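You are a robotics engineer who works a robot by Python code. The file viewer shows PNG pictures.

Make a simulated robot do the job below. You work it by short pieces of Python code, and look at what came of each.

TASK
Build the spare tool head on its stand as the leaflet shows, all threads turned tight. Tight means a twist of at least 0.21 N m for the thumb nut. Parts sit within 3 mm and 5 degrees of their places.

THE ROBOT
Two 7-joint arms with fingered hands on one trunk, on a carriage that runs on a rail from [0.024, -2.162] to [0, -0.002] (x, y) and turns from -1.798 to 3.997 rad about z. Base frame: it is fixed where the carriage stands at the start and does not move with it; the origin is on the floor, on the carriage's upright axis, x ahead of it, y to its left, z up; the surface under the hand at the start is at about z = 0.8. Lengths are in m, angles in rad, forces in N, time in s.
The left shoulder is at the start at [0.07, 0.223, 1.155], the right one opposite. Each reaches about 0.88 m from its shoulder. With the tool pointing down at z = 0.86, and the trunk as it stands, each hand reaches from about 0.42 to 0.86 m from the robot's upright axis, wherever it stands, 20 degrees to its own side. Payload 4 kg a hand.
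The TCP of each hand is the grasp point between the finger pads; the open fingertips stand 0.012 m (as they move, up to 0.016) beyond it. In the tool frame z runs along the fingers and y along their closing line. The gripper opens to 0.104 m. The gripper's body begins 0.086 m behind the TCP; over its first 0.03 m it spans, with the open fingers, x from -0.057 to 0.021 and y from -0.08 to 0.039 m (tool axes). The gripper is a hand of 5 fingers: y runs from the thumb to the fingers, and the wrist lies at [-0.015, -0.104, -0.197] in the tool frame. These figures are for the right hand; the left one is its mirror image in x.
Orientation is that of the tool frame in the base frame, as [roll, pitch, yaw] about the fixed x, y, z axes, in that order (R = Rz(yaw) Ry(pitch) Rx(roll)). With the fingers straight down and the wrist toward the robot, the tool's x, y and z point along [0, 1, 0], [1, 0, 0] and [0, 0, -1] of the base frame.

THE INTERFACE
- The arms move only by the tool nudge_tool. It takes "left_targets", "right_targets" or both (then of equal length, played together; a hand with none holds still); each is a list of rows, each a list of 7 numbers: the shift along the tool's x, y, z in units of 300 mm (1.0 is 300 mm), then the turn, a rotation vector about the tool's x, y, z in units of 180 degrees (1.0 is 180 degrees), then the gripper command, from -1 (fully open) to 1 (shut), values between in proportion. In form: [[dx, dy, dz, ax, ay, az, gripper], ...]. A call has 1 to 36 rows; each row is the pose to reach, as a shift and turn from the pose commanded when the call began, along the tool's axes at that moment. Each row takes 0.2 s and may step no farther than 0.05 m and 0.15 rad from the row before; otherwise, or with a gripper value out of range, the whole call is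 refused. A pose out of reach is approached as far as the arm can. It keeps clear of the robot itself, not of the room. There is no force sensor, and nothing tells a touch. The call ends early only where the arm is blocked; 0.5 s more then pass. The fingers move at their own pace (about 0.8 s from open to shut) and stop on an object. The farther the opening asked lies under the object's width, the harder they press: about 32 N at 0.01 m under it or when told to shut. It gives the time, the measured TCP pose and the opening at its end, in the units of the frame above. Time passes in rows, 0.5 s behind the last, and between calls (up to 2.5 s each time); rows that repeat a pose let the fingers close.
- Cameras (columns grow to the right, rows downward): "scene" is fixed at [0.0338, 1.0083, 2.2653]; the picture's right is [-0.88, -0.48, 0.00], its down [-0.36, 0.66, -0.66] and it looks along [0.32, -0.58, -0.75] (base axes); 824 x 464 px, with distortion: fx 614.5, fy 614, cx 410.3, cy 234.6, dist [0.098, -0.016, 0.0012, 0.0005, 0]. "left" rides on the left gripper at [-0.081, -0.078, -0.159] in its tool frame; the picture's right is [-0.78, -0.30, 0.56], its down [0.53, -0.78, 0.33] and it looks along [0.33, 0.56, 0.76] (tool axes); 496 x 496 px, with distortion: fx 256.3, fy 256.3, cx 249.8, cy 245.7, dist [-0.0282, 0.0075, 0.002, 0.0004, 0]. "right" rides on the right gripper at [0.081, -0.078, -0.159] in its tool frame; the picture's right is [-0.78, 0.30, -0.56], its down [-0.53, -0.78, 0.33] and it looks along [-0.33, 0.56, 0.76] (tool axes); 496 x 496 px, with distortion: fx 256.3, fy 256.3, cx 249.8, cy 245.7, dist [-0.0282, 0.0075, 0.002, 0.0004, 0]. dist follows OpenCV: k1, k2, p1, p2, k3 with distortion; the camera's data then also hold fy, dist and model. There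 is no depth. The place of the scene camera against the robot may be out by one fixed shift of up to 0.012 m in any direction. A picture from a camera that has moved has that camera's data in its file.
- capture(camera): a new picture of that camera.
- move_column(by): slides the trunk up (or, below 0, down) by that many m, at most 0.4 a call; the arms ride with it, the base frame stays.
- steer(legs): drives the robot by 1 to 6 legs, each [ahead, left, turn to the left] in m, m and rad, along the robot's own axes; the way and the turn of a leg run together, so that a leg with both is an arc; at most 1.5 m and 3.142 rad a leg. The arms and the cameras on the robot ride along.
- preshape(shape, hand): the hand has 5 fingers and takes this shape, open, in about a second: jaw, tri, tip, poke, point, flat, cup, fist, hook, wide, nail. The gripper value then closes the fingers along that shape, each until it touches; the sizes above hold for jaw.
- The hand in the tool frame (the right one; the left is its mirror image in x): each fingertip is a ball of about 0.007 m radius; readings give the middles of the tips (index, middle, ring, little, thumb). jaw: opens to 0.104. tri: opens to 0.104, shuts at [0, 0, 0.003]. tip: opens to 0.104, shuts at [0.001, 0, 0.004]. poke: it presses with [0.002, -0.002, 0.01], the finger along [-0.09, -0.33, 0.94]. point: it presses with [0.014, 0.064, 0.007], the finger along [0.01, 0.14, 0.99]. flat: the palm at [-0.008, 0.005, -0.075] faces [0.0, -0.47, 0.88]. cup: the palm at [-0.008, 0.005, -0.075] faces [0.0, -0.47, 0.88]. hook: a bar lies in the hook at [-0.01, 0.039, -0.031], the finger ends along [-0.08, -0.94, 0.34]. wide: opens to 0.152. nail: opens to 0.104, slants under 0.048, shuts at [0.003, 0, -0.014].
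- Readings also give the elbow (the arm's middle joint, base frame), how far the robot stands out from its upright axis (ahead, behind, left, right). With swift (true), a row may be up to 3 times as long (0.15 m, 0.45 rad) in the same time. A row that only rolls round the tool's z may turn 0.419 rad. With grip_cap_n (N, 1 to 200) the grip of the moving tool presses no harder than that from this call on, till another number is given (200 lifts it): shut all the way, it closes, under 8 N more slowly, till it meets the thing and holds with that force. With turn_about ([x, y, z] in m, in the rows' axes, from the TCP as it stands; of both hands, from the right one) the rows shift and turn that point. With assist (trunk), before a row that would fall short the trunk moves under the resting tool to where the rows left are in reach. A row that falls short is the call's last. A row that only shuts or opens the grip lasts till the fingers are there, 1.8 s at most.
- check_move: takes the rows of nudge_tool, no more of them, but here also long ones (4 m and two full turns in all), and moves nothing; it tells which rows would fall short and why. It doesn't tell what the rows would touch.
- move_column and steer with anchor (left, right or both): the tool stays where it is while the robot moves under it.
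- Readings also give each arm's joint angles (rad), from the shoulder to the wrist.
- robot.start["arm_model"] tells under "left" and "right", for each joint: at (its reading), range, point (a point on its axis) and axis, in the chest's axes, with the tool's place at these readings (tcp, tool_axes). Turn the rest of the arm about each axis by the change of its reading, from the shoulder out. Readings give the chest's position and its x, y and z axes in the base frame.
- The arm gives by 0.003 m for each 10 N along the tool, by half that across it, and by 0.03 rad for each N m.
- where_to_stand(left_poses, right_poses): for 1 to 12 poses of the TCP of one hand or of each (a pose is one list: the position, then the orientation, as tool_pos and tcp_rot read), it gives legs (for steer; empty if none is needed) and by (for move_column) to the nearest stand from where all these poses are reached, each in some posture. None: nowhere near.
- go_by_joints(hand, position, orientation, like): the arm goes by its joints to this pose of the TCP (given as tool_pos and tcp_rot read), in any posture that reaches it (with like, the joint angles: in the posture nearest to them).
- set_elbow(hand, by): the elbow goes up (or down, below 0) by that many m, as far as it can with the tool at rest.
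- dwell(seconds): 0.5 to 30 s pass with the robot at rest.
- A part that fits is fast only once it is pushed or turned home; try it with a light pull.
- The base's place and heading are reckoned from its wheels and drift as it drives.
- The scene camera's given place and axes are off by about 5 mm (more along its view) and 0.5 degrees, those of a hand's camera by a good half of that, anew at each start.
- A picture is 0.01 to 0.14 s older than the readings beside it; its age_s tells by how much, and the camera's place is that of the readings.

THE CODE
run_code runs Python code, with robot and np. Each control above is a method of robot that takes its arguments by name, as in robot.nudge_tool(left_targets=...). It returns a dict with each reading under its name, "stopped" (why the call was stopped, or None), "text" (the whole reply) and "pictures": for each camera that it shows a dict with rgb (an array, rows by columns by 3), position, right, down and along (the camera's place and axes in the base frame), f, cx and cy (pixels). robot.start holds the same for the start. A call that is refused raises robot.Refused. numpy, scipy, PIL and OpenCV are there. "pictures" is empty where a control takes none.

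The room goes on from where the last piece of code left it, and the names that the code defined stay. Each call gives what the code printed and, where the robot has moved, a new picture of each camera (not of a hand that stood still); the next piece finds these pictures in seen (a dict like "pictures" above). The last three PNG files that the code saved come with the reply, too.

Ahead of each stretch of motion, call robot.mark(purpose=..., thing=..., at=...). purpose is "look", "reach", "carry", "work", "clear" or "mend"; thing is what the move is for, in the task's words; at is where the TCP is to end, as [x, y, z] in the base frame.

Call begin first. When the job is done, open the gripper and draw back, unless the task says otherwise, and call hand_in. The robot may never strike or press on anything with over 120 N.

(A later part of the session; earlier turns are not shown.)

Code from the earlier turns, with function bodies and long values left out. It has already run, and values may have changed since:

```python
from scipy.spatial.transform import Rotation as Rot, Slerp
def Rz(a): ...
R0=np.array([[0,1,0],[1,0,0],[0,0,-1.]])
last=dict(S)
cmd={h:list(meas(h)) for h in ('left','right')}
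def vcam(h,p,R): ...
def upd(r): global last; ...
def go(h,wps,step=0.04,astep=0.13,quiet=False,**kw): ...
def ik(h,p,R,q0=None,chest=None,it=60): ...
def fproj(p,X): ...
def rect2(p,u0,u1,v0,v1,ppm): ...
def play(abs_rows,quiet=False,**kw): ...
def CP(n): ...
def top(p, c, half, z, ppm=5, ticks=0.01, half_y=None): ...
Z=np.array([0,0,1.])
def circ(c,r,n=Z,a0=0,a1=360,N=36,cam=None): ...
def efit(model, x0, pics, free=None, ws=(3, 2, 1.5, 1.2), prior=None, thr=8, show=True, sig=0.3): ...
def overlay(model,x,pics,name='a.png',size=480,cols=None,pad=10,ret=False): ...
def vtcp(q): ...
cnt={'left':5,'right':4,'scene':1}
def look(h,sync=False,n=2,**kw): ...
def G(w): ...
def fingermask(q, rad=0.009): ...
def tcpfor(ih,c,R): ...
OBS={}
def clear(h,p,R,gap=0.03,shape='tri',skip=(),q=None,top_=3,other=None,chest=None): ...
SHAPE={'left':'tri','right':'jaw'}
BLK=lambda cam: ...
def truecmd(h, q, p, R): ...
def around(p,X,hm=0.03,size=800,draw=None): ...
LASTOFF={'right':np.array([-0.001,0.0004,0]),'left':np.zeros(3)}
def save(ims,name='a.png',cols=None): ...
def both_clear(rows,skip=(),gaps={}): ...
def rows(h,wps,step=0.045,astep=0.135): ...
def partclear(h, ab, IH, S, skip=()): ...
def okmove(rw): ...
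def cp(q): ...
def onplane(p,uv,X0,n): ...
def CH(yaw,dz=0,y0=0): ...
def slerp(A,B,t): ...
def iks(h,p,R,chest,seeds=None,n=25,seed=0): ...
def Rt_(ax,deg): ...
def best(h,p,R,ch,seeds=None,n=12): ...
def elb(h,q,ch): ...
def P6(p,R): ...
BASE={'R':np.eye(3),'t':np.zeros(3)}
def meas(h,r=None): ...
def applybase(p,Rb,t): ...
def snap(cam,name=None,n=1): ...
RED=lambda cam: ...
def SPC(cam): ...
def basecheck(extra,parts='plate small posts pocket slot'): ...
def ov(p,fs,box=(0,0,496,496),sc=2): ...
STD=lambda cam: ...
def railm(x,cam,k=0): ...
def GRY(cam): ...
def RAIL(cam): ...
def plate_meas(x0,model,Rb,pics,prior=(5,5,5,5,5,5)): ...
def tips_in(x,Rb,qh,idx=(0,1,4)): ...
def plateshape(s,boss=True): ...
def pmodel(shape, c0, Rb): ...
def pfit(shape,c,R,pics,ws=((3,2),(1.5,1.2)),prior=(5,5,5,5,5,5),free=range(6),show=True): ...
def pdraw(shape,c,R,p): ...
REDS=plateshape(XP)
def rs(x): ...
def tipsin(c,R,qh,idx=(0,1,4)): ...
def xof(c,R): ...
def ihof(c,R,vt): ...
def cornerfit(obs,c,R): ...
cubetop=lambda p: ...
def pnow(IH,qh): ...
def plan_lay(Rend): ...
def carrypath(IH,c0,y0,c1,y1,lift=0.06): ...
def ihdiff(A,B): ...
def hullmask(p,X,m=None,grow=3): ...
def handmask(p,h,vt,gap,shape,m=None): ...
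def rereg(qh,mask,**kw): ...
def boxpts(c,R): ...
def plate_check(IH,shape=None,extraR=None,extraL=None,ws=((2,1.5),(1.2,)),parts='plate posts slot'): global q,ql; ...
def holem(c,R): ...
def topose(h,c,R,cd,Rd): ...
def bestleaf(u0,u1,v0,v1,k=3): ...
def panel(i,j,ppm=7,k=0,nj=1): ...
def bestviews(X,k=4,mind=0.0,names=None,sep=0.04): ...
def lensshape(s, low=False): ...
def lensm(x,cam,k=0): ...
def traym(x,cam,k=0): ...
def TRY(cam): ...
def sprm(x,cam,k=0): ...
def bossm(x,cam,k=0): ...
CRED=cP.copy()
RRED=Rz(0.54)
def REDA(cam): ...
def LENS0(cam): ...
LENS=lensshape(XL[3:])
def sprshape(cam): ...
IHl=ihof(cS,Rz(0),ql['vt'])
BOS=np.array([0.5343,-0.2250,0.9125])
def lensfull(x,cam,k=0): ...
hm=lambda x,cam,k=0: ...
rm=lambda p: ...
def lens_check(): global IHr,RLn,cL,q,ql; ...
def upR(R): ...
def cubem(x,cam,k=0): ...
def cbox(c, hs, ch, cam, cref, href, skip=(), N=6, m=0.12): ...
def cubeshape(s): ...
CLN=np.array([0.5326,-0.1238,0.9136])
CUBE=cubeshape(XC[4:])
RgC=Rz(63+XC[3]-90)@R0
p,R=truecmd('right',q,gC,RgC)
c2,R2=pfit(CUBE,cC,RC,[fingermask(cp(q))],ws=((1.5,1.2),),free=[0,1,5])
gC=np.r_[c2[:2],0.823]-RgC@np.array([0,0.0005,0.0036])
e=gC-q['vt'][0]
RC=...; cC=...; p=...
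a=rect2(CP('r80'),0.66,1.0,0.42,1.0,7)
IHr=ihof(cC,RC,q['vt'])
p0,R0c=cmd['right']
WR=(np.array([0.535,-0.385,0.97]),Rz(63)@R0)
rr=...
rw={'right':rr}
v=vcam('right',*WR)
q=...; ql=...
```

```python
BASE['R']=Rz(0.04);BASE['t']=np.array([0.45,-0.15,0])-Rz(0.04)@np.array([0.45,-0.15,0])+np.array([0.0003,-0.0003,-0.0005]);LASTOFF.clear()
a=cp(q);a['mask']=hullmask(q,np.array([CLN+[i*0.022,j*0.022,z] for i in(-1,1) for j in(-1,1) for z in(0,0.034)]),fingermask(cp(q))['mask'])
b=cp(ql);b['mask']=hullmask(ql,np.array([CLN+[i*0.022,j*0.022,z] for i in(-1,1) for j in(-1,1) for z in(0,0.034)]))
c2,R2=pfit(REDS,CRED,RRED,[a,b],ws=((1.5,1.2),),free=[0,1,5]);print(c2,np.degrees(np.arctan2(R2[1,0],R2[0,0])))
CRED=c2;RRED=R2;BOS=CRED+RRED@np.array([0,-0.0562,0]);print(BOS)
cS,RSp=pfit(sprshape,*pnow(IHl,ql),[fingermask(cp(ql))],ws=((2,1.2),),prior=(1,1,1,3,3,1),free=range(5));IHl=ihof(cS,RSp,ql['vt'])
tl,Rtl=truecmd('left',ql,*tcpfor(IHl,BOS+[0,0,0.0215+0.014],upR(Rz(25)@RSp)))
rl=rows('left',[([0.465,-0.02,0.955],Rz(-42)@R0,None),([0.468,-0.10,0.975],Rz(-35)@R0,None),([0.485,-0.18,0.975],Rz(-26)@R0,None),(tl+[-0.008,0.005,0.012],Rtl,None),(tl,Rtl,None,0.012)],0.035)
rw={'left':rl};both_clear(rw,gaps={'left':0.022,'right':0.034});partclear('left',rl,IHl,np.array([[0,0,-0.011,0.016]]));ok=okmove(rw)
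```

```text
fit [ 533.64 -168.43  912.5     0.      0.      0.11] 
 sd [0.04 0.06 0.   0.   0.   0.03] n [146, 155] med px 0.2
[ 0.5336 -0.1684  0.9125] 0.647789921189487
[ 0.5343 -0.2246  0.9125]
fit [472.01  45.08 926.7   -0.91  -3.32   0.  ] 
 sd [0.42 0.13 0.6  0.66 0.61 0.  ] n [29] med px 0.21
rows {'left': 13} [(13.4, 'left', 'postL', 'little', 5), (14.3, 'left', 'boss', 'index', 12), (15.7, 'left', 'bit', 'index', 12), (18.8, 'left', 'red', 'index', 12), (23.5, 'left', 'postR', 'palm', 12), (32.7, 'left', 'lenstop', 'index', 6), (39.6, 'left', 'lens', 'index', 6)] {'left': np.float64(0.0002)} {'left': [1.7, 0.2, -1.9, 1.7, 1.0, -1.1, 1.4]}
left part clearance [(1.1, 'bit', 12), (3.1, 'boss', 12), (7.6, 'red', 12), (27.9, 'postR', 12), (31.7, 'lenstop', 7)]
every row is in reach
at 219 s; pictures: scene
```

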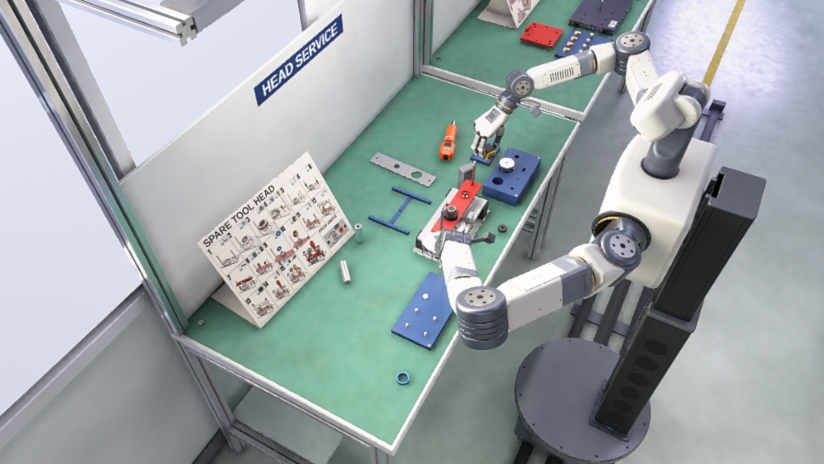

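```python
rl=rows('left',[([0.459,-0.02,0.955],Rz(-44)@R0,None),([0.46,-0.10,0.975],Rz(-35)@R0,None),([0.483,-0.18,0.975],Rz(-26)@R0,None),(tl+[-0.008,0.005,0.012],Rtl,None),(tl,Rtl,None,0.012)],0.035)
rw={'left':rl};both_clear(rw,gaps={'left':0.022,'right':0.034})
def lookpair(work,occl=None,parts='plate posts',extraR=None,extraL=None,gap=0.03):
    # pictures of both hands, registered with the working hand masked out of the other's view
    global q,ql
    exR=extraR or [REDA,BLK,RAIL];exL=extraL or [REDA,RAIL,GRY]
    o={}
    for h,ex in(('right',exR),('left',exL)):
        cnt[h]+=1;n=h[0]+str(cnt[h]);snap(h,n,2);a=CP(n);a['name']=n;a['vt']=vtcp(a);o[h]=a
    for h,ex in(('right',exR),('left',exL)):
        oh='left' if h=='right' else 'right';a=o[h]
        m=handmask(a,oh,o[oh]['vt'],last[oh+'_finger_gap']+0.004,SHAPE[oh],fingermask(cp(a))['mask'])
        for X in (occl or []): m=hullmask(a,X,m)
        o[h]=rereg(a,m,parts=parts,extra=ex,sr=0.08)
    q,ql=o['right'],o['left']
def cylpts(c,r,z0,z1): return np.array([[c[0]+r*np.cos(t),c[1]+r*np.sin(t),z] for t in np.linspace(0,6.28,12) for z in(z0,z1)])
def seenby(p,qh):
    a=cp(p)
    if p['hand']==qh['hand']: return fingermask(a)
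    a['mask']=handmask(p,qh['hand'],qh['vt'],last[qh['hand']+'_finger_gap']+0.006,SHAPE[qh['hand']],fingermask(cp(p))['mask']);return a
def spring_check():
    global cS,RSp,IHl
    lookpair('left',[cylpts(CLN,0.021,0.913,0.947)])
    cS,RSp=pfit(sprshape,*pnow(IHl,ql),[seenby(ql,ql),seenby(q,ql)],ws=((2,1.5),(1.2,)),prior=(2,2,2,3,3,1),free=range(5));ihdiff(IHl,ihof(cS,RSp,ql['vt']));IHl=ihof(cS,RSp,ql['vt'])
    print('bottom - seat',((cS-RSp[:,2]*0.0215-BOS)*1e3).round(2),'axis',RSp[:,2].round(3))
    save([around(p,cS-[0,0,0.018],0.04,800,draw=[pdraw(sprshape,cS,RSp,p),(circ(BOS+[0,0,0.004],0.0128,Z)[0],(0,255,255))]) for p in(q,ql)],'a.png')
if okmove(rw):
    r=play(rw);spring_check()
```

```text
rows {'left': 13} [(14.3, 'left', 'boss', 'index', 12), (15.7, 'left', 'bit', 'index', 12), (18.6, 'left', 'postL', 'little', 4), (18.8, 'left', 'red', 'index', 12), (23.5, 'left', 'postR', 'palm', 12), (37.5, 'left', 'lenstop', 'index', 6), (42.9, 'left', 'lens', 'index', 6)] {'left': np.float64(0.0002)} {'left': [1.7, 0.2, -1.9, 1.7, 1.0, -1.1, 1.4]}
every row is in reach
left pos [ 0.531  -0.2257  0.9445] err mm [-0.9 -0.5 -1.2] rot err deg [ 0.22 -0.15 -0.12] gap 0.0225 t 222.6
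r84 reg: leaf 66 edges 356 med px 0.16 d mm [ 0.6 -0.9 -0.3] sd [0.11 0.11 0.18]
  vis tcp [ 535.7 -383.1  968.9] vis-cmd [ 0.1 -1.5 -0. ] [-0.09  0.07 -0.1 ]
l77 reg: leaf 0 edges 486 med px 0.18 d mm [ 0.3 -2.   0.4] sd [0.09 0.1  0.14]
  vis tcp [ 530.6 -224.7  945.5] vis-cmd [-1.2  0.5 -0.2] [ 0.19 -0.17  0.01]
fit [ 533.7  -225.76  945.6    -0.18    0.28    0.  ] 
 sd [0.15 0.13 0.19 0.43 0.54 0.  ] n [23, 44] med px 0.25
in-hand change mm [0.6 0.6 1.3] deg [ 3.76  0.46 -0.13]
bottom - seat [-1.79 -0.46 11.65] axis [ 0.057 -0.032  0.998]
at 223 s; pictures: scene, left, a.png
```

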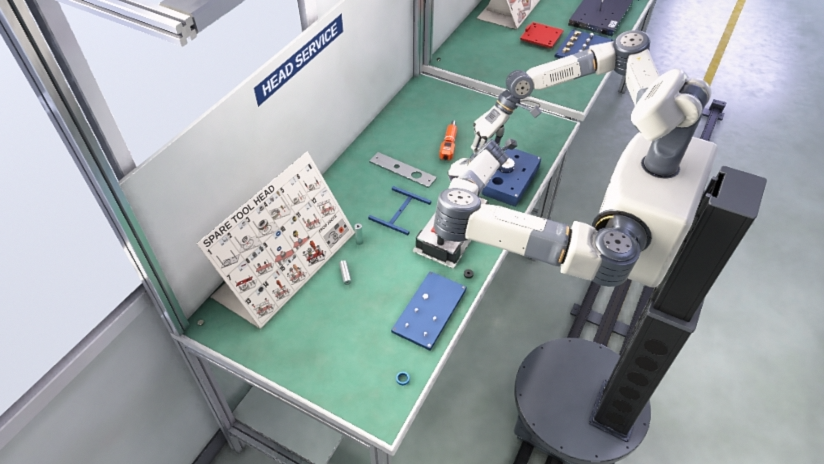

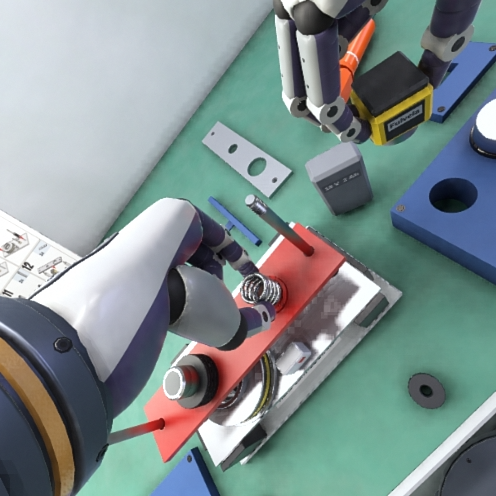

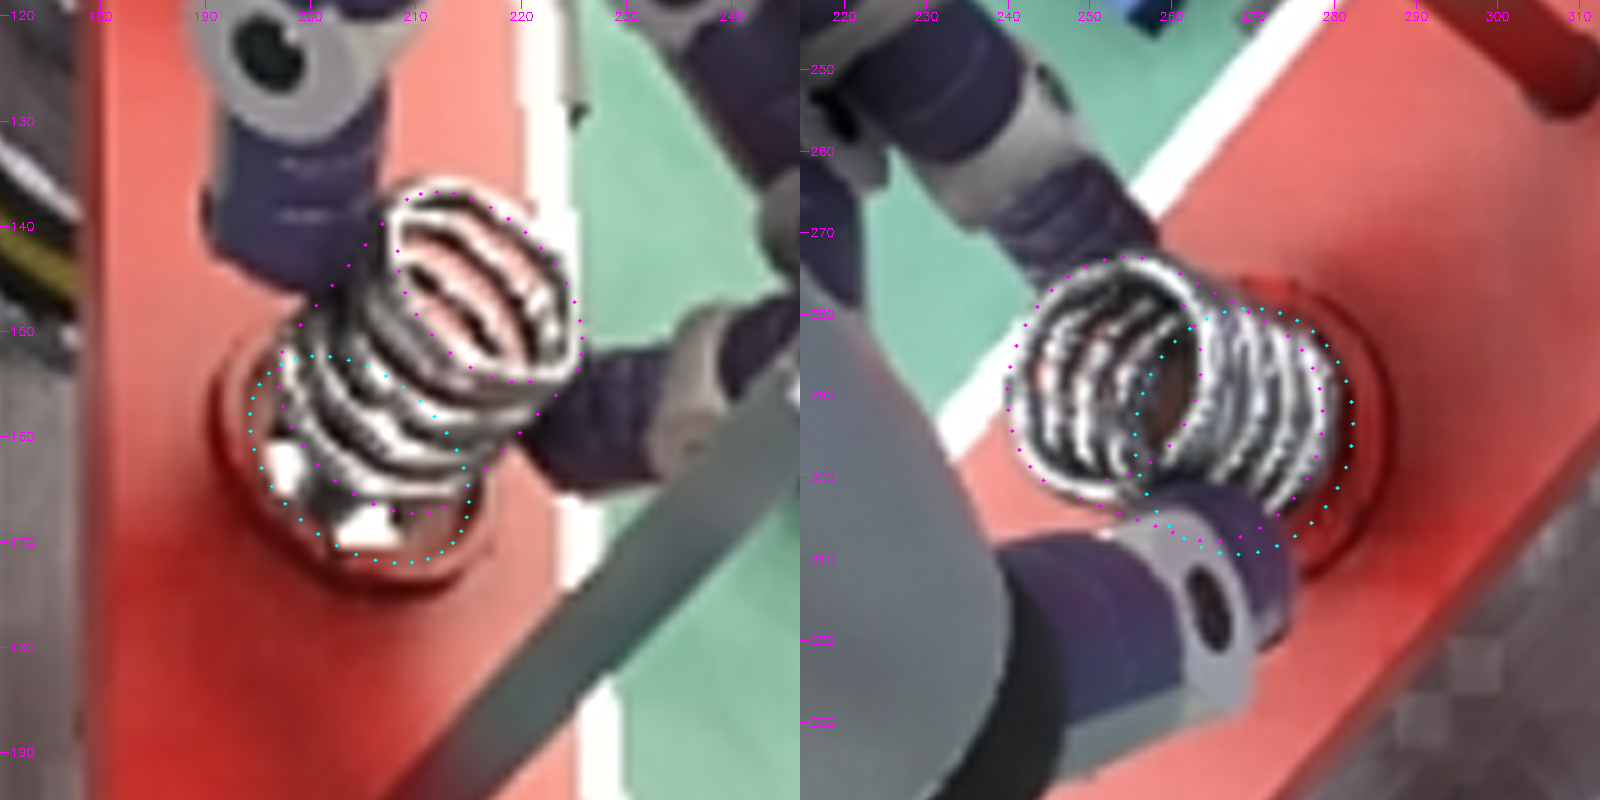

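```python
p,R=topose('left',cS,RSp,BOS+[0,0,0.0215+0.0065],upR(RSp));print(R.round(3))
r=go('left',[(p,R,None,0.004)],quiet=True);spring_check()
```

```text
[[ 0.342  0.94  -0.007]
 [ 0.939 -0.342 -0.044]
 [-0.044  0.008 -0.999]]
r85 reg: leaf 70 edges 328 med px 0.13 d mm [ 0.3 -0.8 -0.1] sd [0.1  0.1  0.17]
  vis tcp [ 535.7 -383.   969. ] vis-cmd [ 0.2 -1.4  0.1] [-0.1   0.05 -0.11]
l78 reg: leaf 0 edges 482 med px 0.19 d mm [0.6 0.8 1. ] sd [0.08 0.1  0.14]
  vis tcp [ 531.  -222.4  940. ] vis-cmd [-1.5  1.6 -0.5] [-0.01 -0.06  0.04]
fit [ 534.16 -223.44  940.07    0.38   -0.01    0.  ] 
 sd [0.14 0.12 0.18 0.43 0.52 0.  ] n [29, 42] med px 0.29
in-hand change mm [0.1 0.2 0.1] deg [ 0.07 -0.36 -0.01]
bottom - seat [-0.22  0.99  6.07] axis [0.005 0.009 1.   ]
at 223 s; pictures: scene, left, a.png
```

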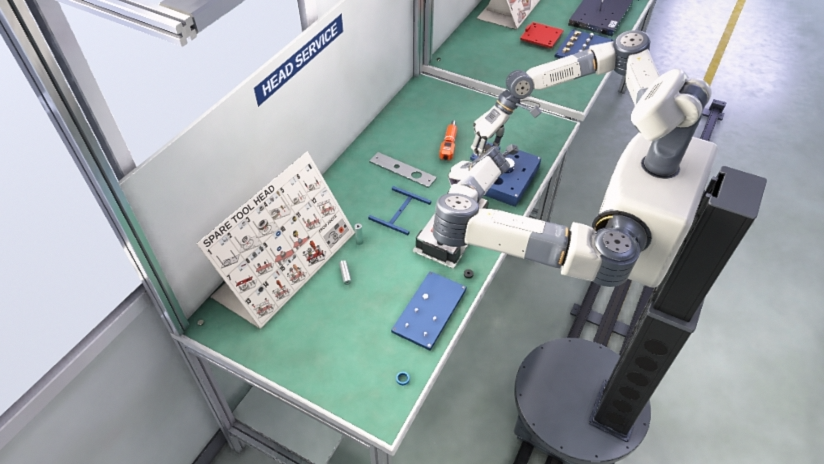

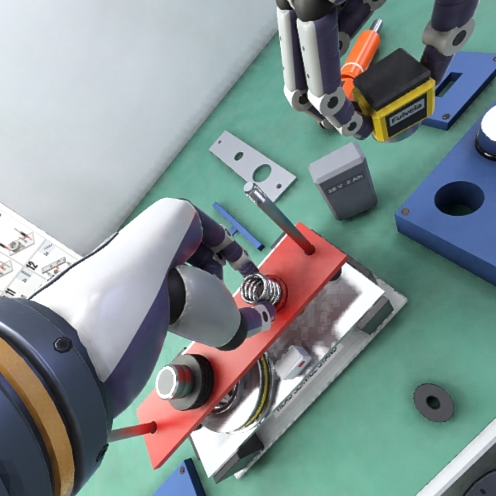

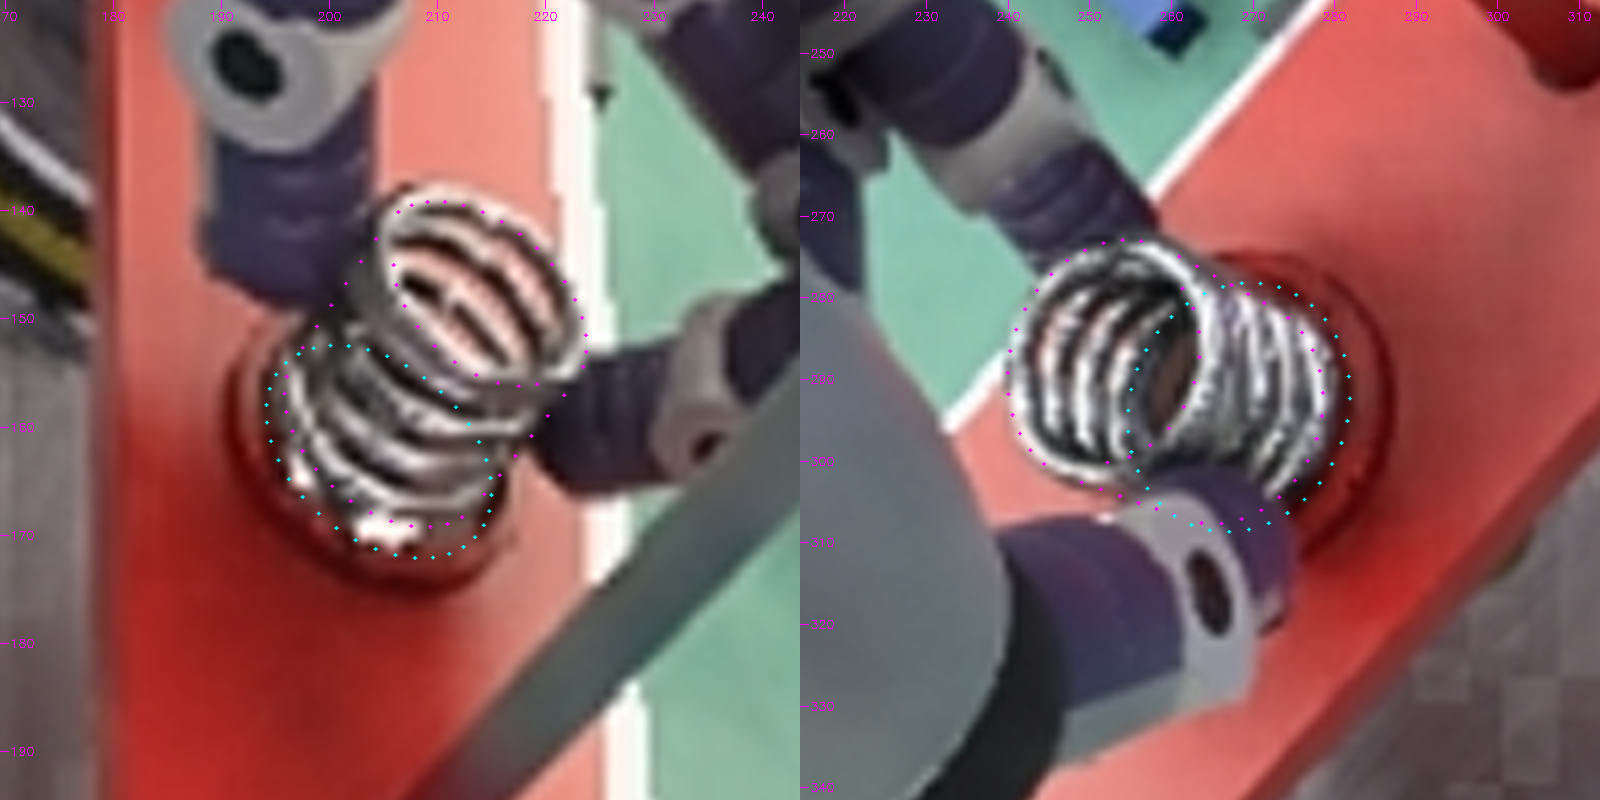

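```python
p=cmd['left'][0]+[0.0001,-0.0008,-0.001];R=cmd['left'][1]
r=go('left',[(p,R,None),(p-[0,0,0.0072],R,None,0.002)],quiet=True);spring_check()
```

```text
r86 reg: leaf 72 edges 336 med px 0.15 d mm [ 0.4 -0.7  0.3] sd [0.11 0.11 0.16]
  vis tcp [ 535.1 -382.7  969.6] vis-cmd [-0.4 -1.1  0.7] [-0.15  0.04 -0.11]
l79 reg: leaf 0 edges 477 med px 0.19 d mm [-0.4 -1.8 -0.3] sd [0.08 0.1  0.13]
  vis tcp [ 532.  -222.6  935.5] vis-cmd [-0.6  2.3  3.3] [-0.08 -0.26  0.09]
fit [ 536.3  -223.12  934.64   -0.4     1.65    0.  ] 
 sd [0.2  0.14 0.2  0.48 0.83 0.  ] n [28, 40] med px 0.25
in-hand change mm [0.9 0.9 1. ] deg [ 2.32 -0.16 -0.09]
bottom - seat [1.15 1.52 0.66] axis [ 0.041 -0.001  0.999]
at 225 s; pictures: scene, left, a.png
```

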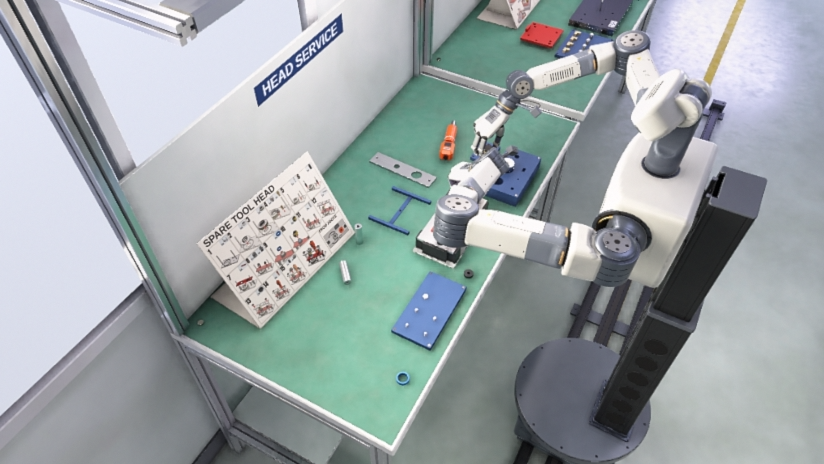

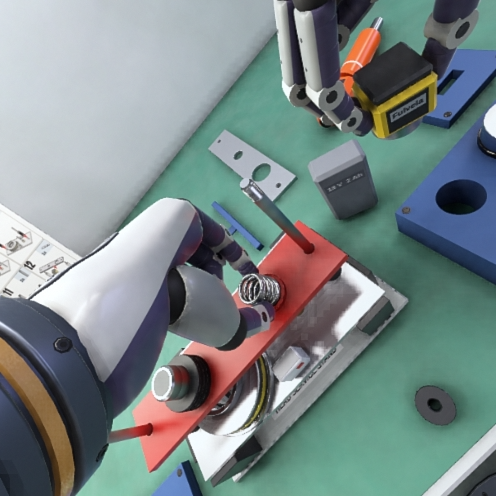

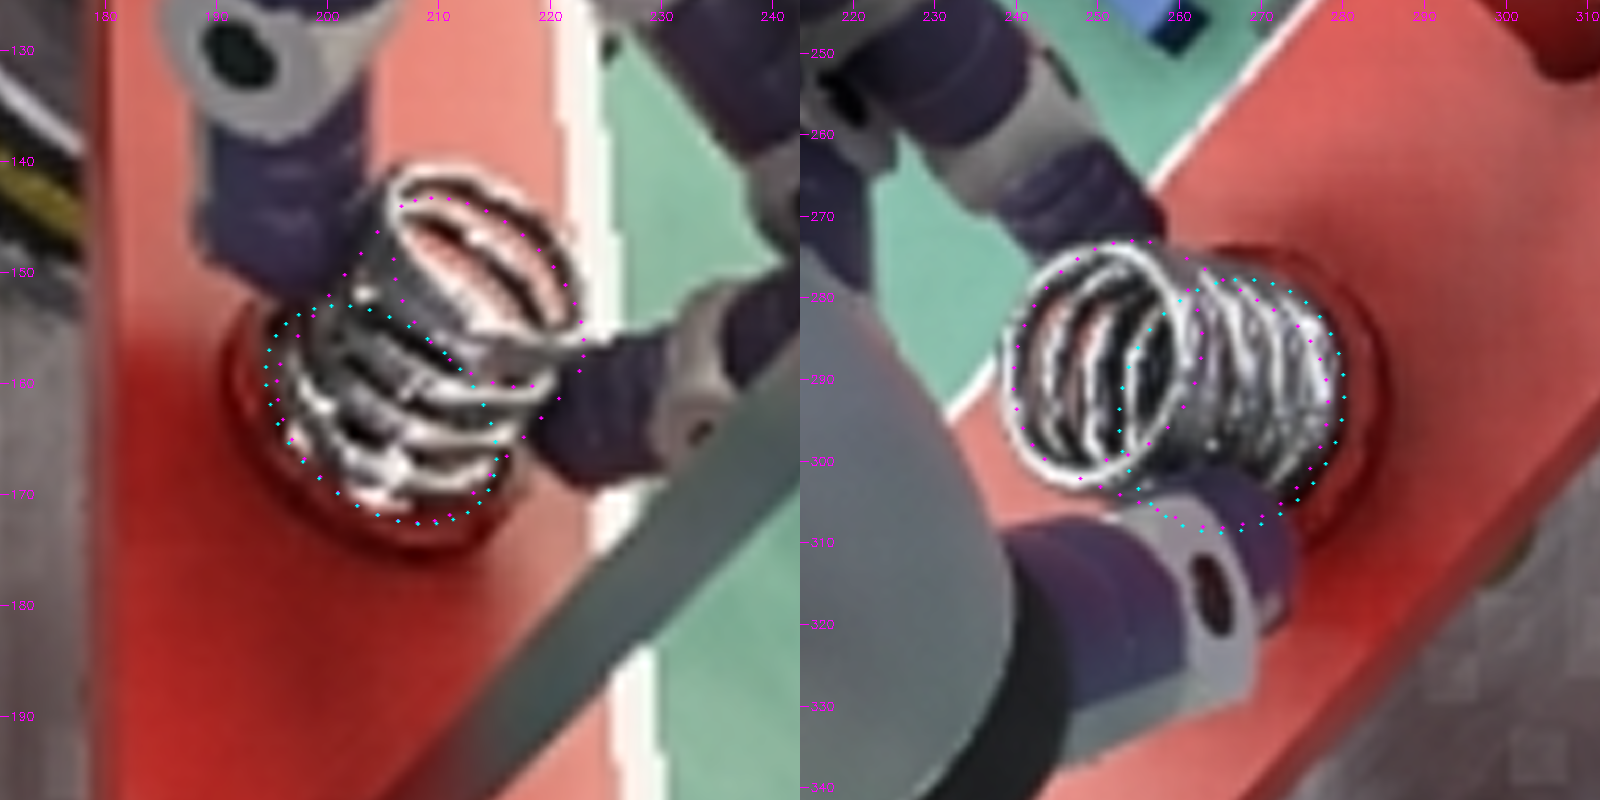

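```python
def bossm(x,cam,k=0):
    c=x[:3]/1e3;b=np.r_[c[:2],0.9125]
    return [circ(c,x[3]/1e3,Z,a0=-70,a1=70,N=14,cam=cam),circ(c,x[4]/1e3,Z,a0=110,a1=250,N=14,cam=cam),circ(b,x[3]/1e3,Z,a0=-70,a1=70,N=14,cam=cam),circ(b,x[4]/1e3,Z,a0=140,a1=220,N=8,cam=cam)]
pb=[CP(n) for n in('r79','r83','l76','l75','r78')]
XBo=efit(bossm,[534.2,-224.6,917,16,13],pb,ws=(1.5,1.2,1))
ims=overlay(bossm,XBo,pb,ret=True,size=480)
def ringfit(pics,c,R,r=0.0105):
    # brightest-ridge fit of the spring's top ring
    from scipy.ndimage import map_coordinates,gaussian_filter
    from scipy.optimize import minimize
    G_=[gaussian_filter(p['rgb'].astype(float).min(2),0.6) for p in pics]
    def ring(x): 
        n=Rot.from_rotvec(np.radians([x[3],x[4],0])).as_matrix()@R[:,2];return circ(c+x[:3]/1e3,x[5]/1e3,n,N=60)[0],n
    def f(x): return -sum(map_coordinates(g,fproj(p,ring(x)[0]).T[::-1],order=1).mean() for g,p in zip(G_,pics))+5*(x[5]-r*1e3)**2
    rs=np.random.RandomState(0);b=min((minimize(f,np.r_[rs.normal(0,1,3),rs.normal(0,5,2),r*1e3],method='Powell') for _ in range(25)),key=lambda s:s.fun)
    W,n=ring(b.x);print('ring',((c+b.x[:3]/1e3)*1e3).round(1),'r',b.x[5].round(2),'axis',n.round(3),round(b.fun));return c+b.x[:3]/1e3,n,W
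for a,b,c_ in(('r85','l78',[0.5342,-0.2234,0.9405]),('r86','l79',[0.5355,-0.222,0.937])):
    pa,pb_=CP(a),CP(b);ct,n,W=ringfit([pa,pb_],np.array(c_),np.eye(3));print('  bottom-seat',((ct-n*0.021-BOS)*1e3).round(1))
    ims+=[around(p,ct-[0,0,0.01],0.025,480,draw=[W[::2],(circ(ct-n*0.021,0.0105,n)[0],(0,255,255))]) for p in(pa,pb_)]
save(ims[:4]+ims[5:],'a.png',4)
```

```text
fit [ 533.94 -224.42  916.9    15.25   14.5 ] 
 sd [0.06 0.05 0.07 0.06 0.09] n [50, 50, 48, 49, 49] med px 0.27
ring [ 533.2 -223.9  943. ] r 10.6 axis [-0.06   0.003  0.998] -317
  bottom-seat [0.1 0.7 9.5]
ring [ 534.4 -222.5  940.7] r 10.56 axis [0.027 0.121 0.992] -329
  bottom-seat [-0.5 -0.4  7.4]
at 225 s; pictures: a.png
```

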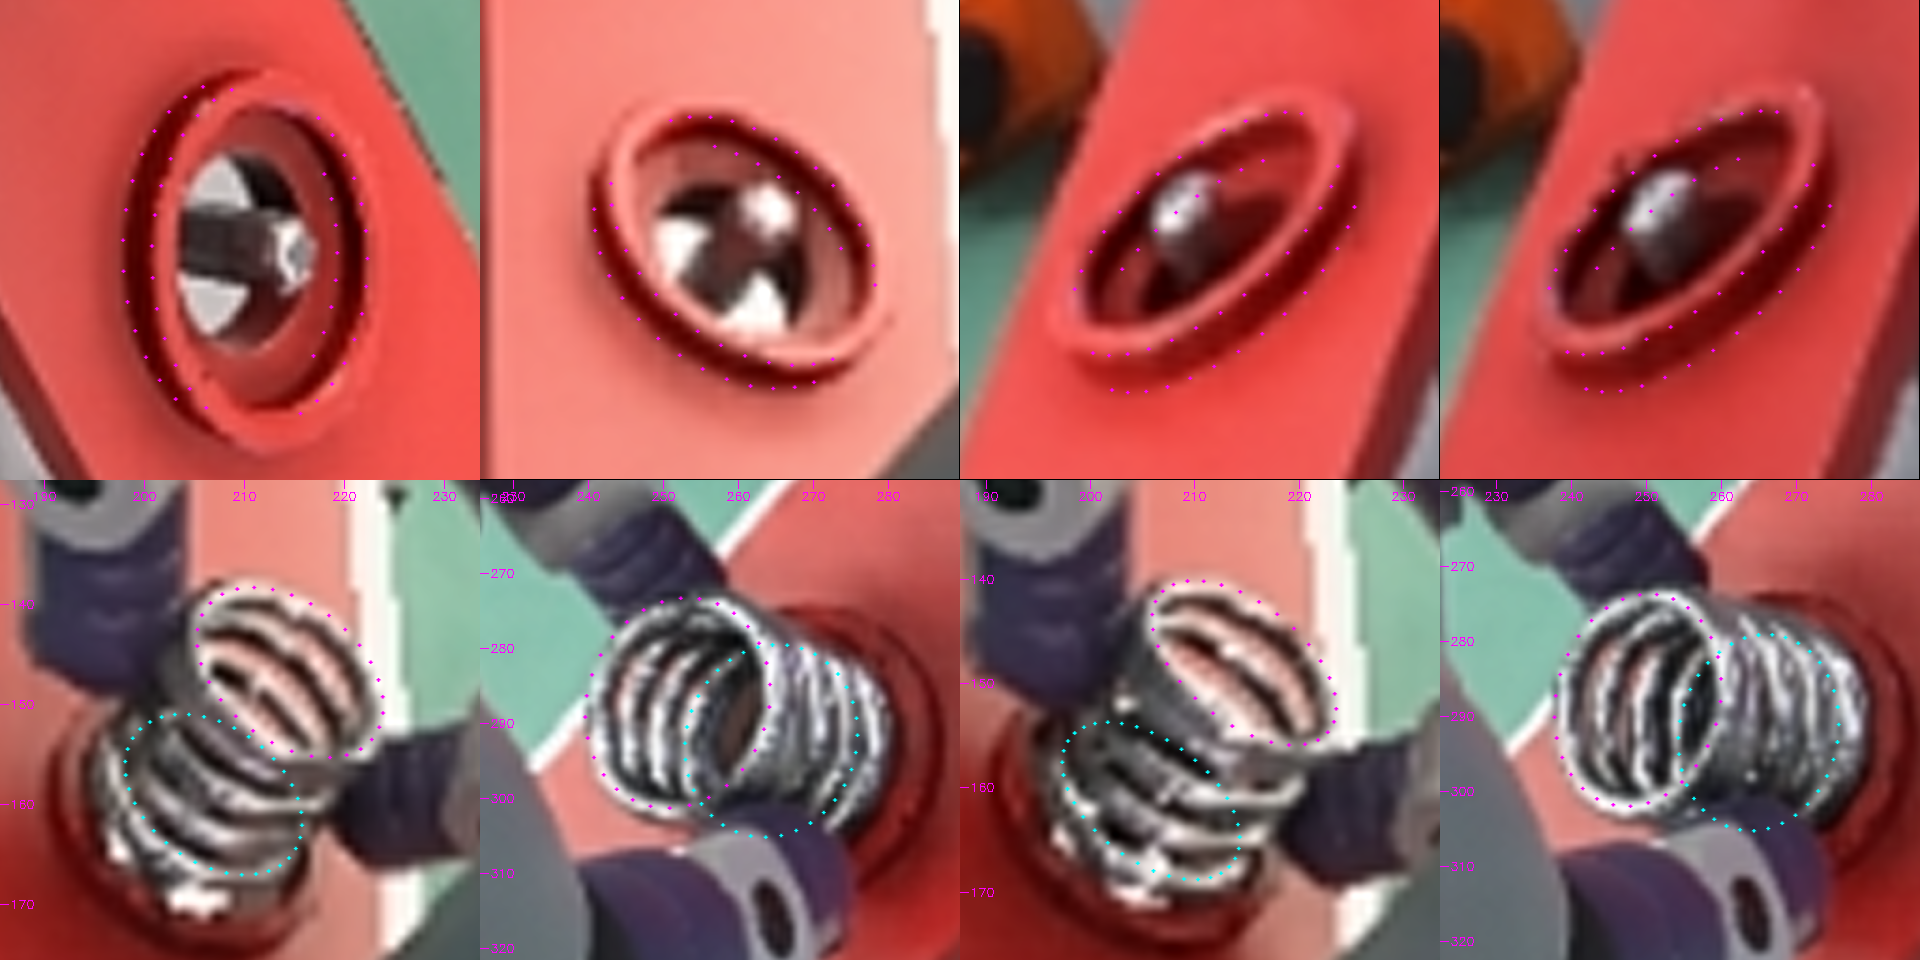

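```python
BOS=np.array([0.5340,-0.2245,0.9125]);LSP=0.0226
def Rof(n): ax=np.cross(Z,n);return Rot.from_rotvec(ax/np.linalg.norm(ax)*np.arccos(n[2])).as_matrix()
cb=ct-n*LSP;Rn=Rof(n);IHl=ihof(cb,Rn,ql['vt'])
Rd=Rof(np.array([0,0.04,0.9992]))
t,Rt=tcpfor(IHl,BOS+[0,0,0.0075],Rd);print(clear('left',t,Rt,0.022,'tip',top_=4))
p=t-np.array([-0.0010,0.0017,-0.0003]);R=Rt
r=go('left',[(cmd['left'][0]+[0,0,0.005],cmd['left'][1],None),(p,R,None,0.003)],astep=0.04,quiet=True)
def spring_check2():
    global cb,Rn,IHl
    lookpair('left',[cylpts(CLN,0.021,0.913,0.947)])
    c1,R1=pnow(IHl,ql);ct,n,W=ringfit([q,ql],c1+R1[:,2]*LSP,R1,0.0106);cb=ct-n*LSP;Rn=Rof(n)
    print('bottom - seat',((cb-BOS)*1e3).round(1),' by in-hand pose',((c1-BOS)*1e3).round(1),R1[:,2].round(3))
    save([around(p,ct-[0,0,0.014],0.03,800,draw=[W[::2],(circ(cb,0.0116,n)[0],(0,255,255)),(circ(BOS+[0,0,0.0045],0.0124,Z)[0],(255,255,0))]) for p in(q,ql)],'a.png')
spring_check2()
```

```text
[(7.0, 'boss', 'index'), (9.5, 'bit', 'index'), (11.2, 'red', 'thumb'), (17.0, 'postR', 'palm')]
r87 reg: leaf 70 edges 326 med px 0.13 d mm [ 0.5 -0.8  0.2] sd [0.11 0.1  0.17]
  vis tcp [ 535.6 -383.   969.5] vis-cmd [ 0.1 -1.4  0.6] [-0.13  0.07 -0.11]
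l80 reg: leaf 0 edges 494 med px 0.18 d mm [ 0.9 -0.7 -0.2] sd [0.08 0.09 0.14]
  vis tcp [ 531.7 -224.1  937.7] vis-cmd [-1.1  0.9  0. ] [ 0.09  0.07 -0.1 ]
ring [ 534.  -224.8  941.7] r 10.55 axis [-0.025 -0.041  0.999] -333
bottom - seat [0.6 0.6 6.6]  by in-hand pose [-0.1 -0.8  7.8] [0.001 0.038 0.999]
at 226 s; pictures: scene, left, a.png
```

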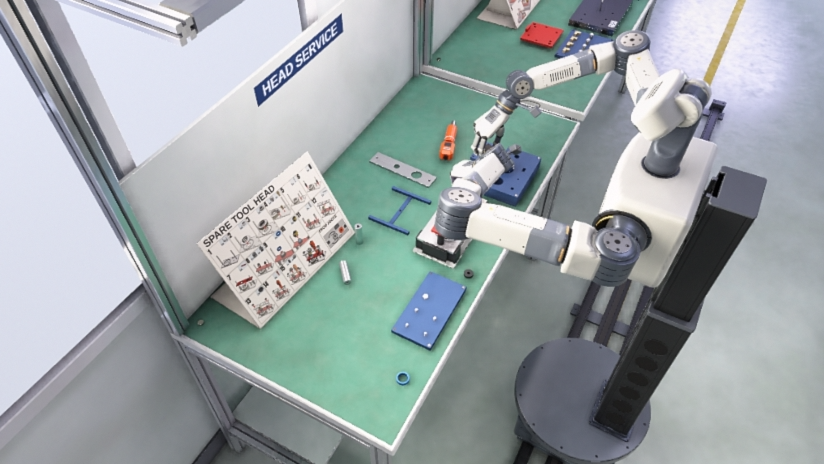

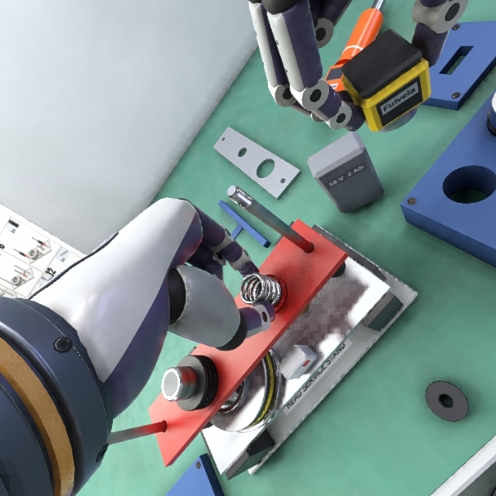

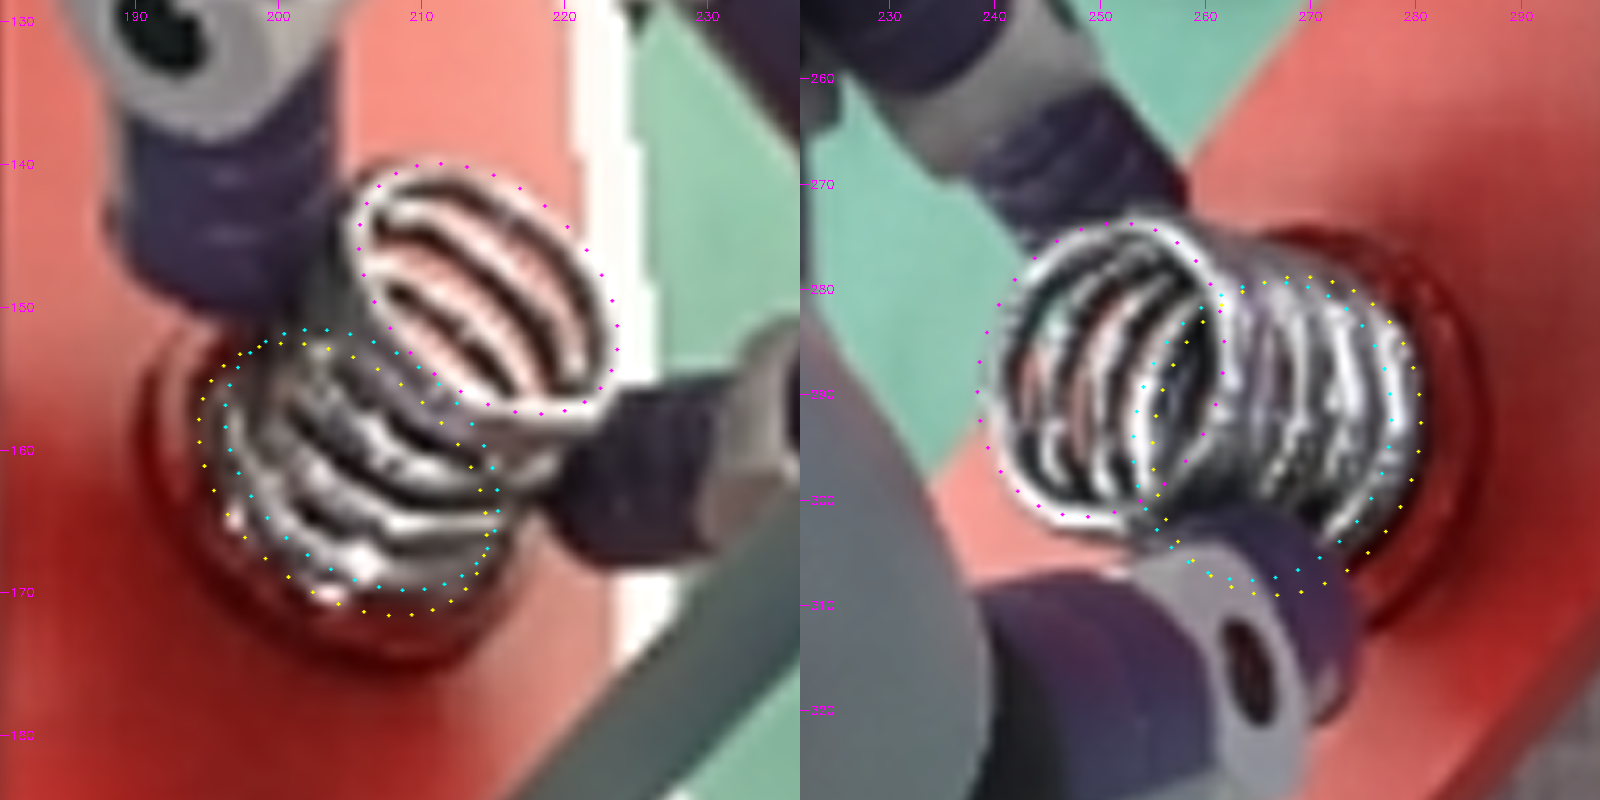

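```python
IHl=ihof(cb,Rn,ql['vt'])
p=cmd['left'][0]+[-0.0008,0.0,-0.0005];R=cmd['left'][1]
r=go('left',[(p,R,None),(p-[0,0,0.0035],R,None,0.001)],quiet=True);spring_check2()
```

```text
r88 reg: leaf 71 edges 327 med px 0.15 d mm [ 0.4 -0.8  0.3] sd [0.11 0.11 0.16]
  vis tcp [ 535.4 -382.8  969.4] vis-cmd [-0.1 -1.2  0.5] [-0.14  0.08 -0.11]
l81 reg: leaf 0 edges 486 med px 0.19 d mm [-0.3 -0.2 -0.2] sd [0.08 0.1  0.14]
  vis tcp [ 531.6 -223.4  935.9] vis-cmd [-0.4  1.5  2.2] [ 0.19  0.04 -0.06]
ring [ 534.4 -223.8  940.8] r 10.57 axis [0.042 0.049 0.998] -350
bottom - seat [-0.5 -0.4  5.8]  by in-hand pose [0.5 1.2 4.8] [-0.026 -0.043  0.999]
at 227 s; pictures: scene, a.png
```

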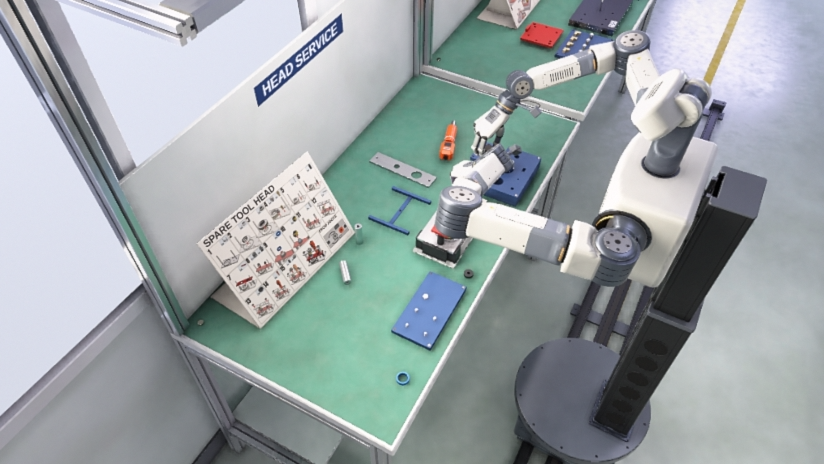

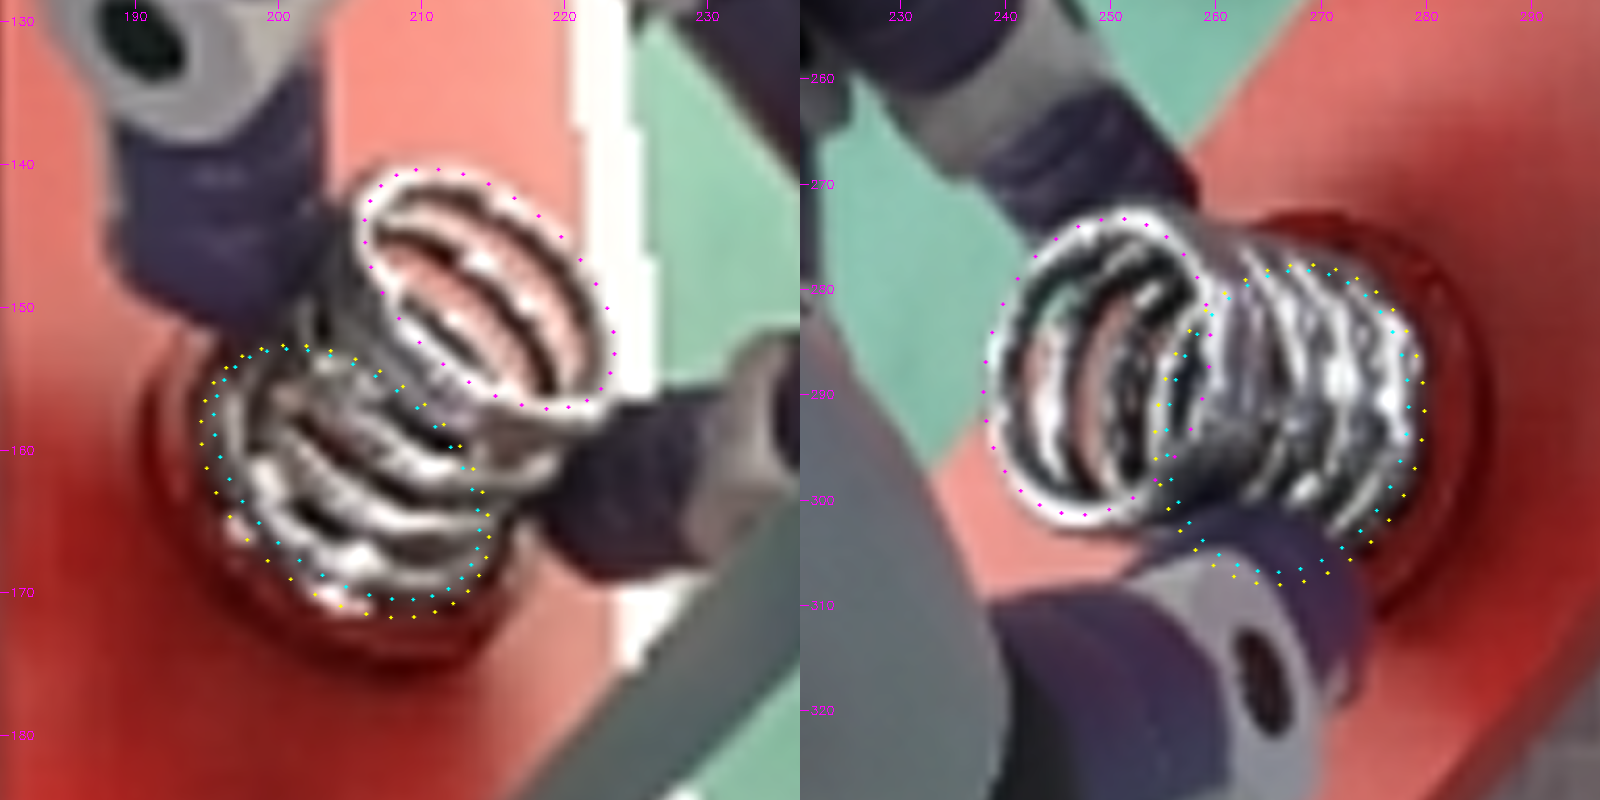

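```python
def rimdraw(): return [(circ(BOS+[0,0,0.0044],0.0124,Z,N=24)[0],(255,255,0)),(circ(BOS+[0,0,0.0044],0.0155,Z,N=24)[0],(0,255,0))]
ims=[]
for n in('r83','r85','r87','r88','l77','l78','l80','l81'):
    p=CP(n);p['rgb']=(255*(p['rgb']/255.)**0.6).astype(np.uint8)
    ims.append(around(p,BOS+[0,0,0.008],0.021,490,draw=rimdraw()))
save(ims,'a.png',4)
ims=[]
for n in('r79','r72','r66','l76'):
    p=CP(n);p['rgb']=(255*(p['rgb']/255.)**0.7).astype(np.uint8)
    if n!='r66': ims.append(top(p,BOS,0.022,0.9169,ppm=14,ticks=0.005))
save(ims,'b.png',3)
```

```text
at 227 s; pictures: a.png, b.png
```

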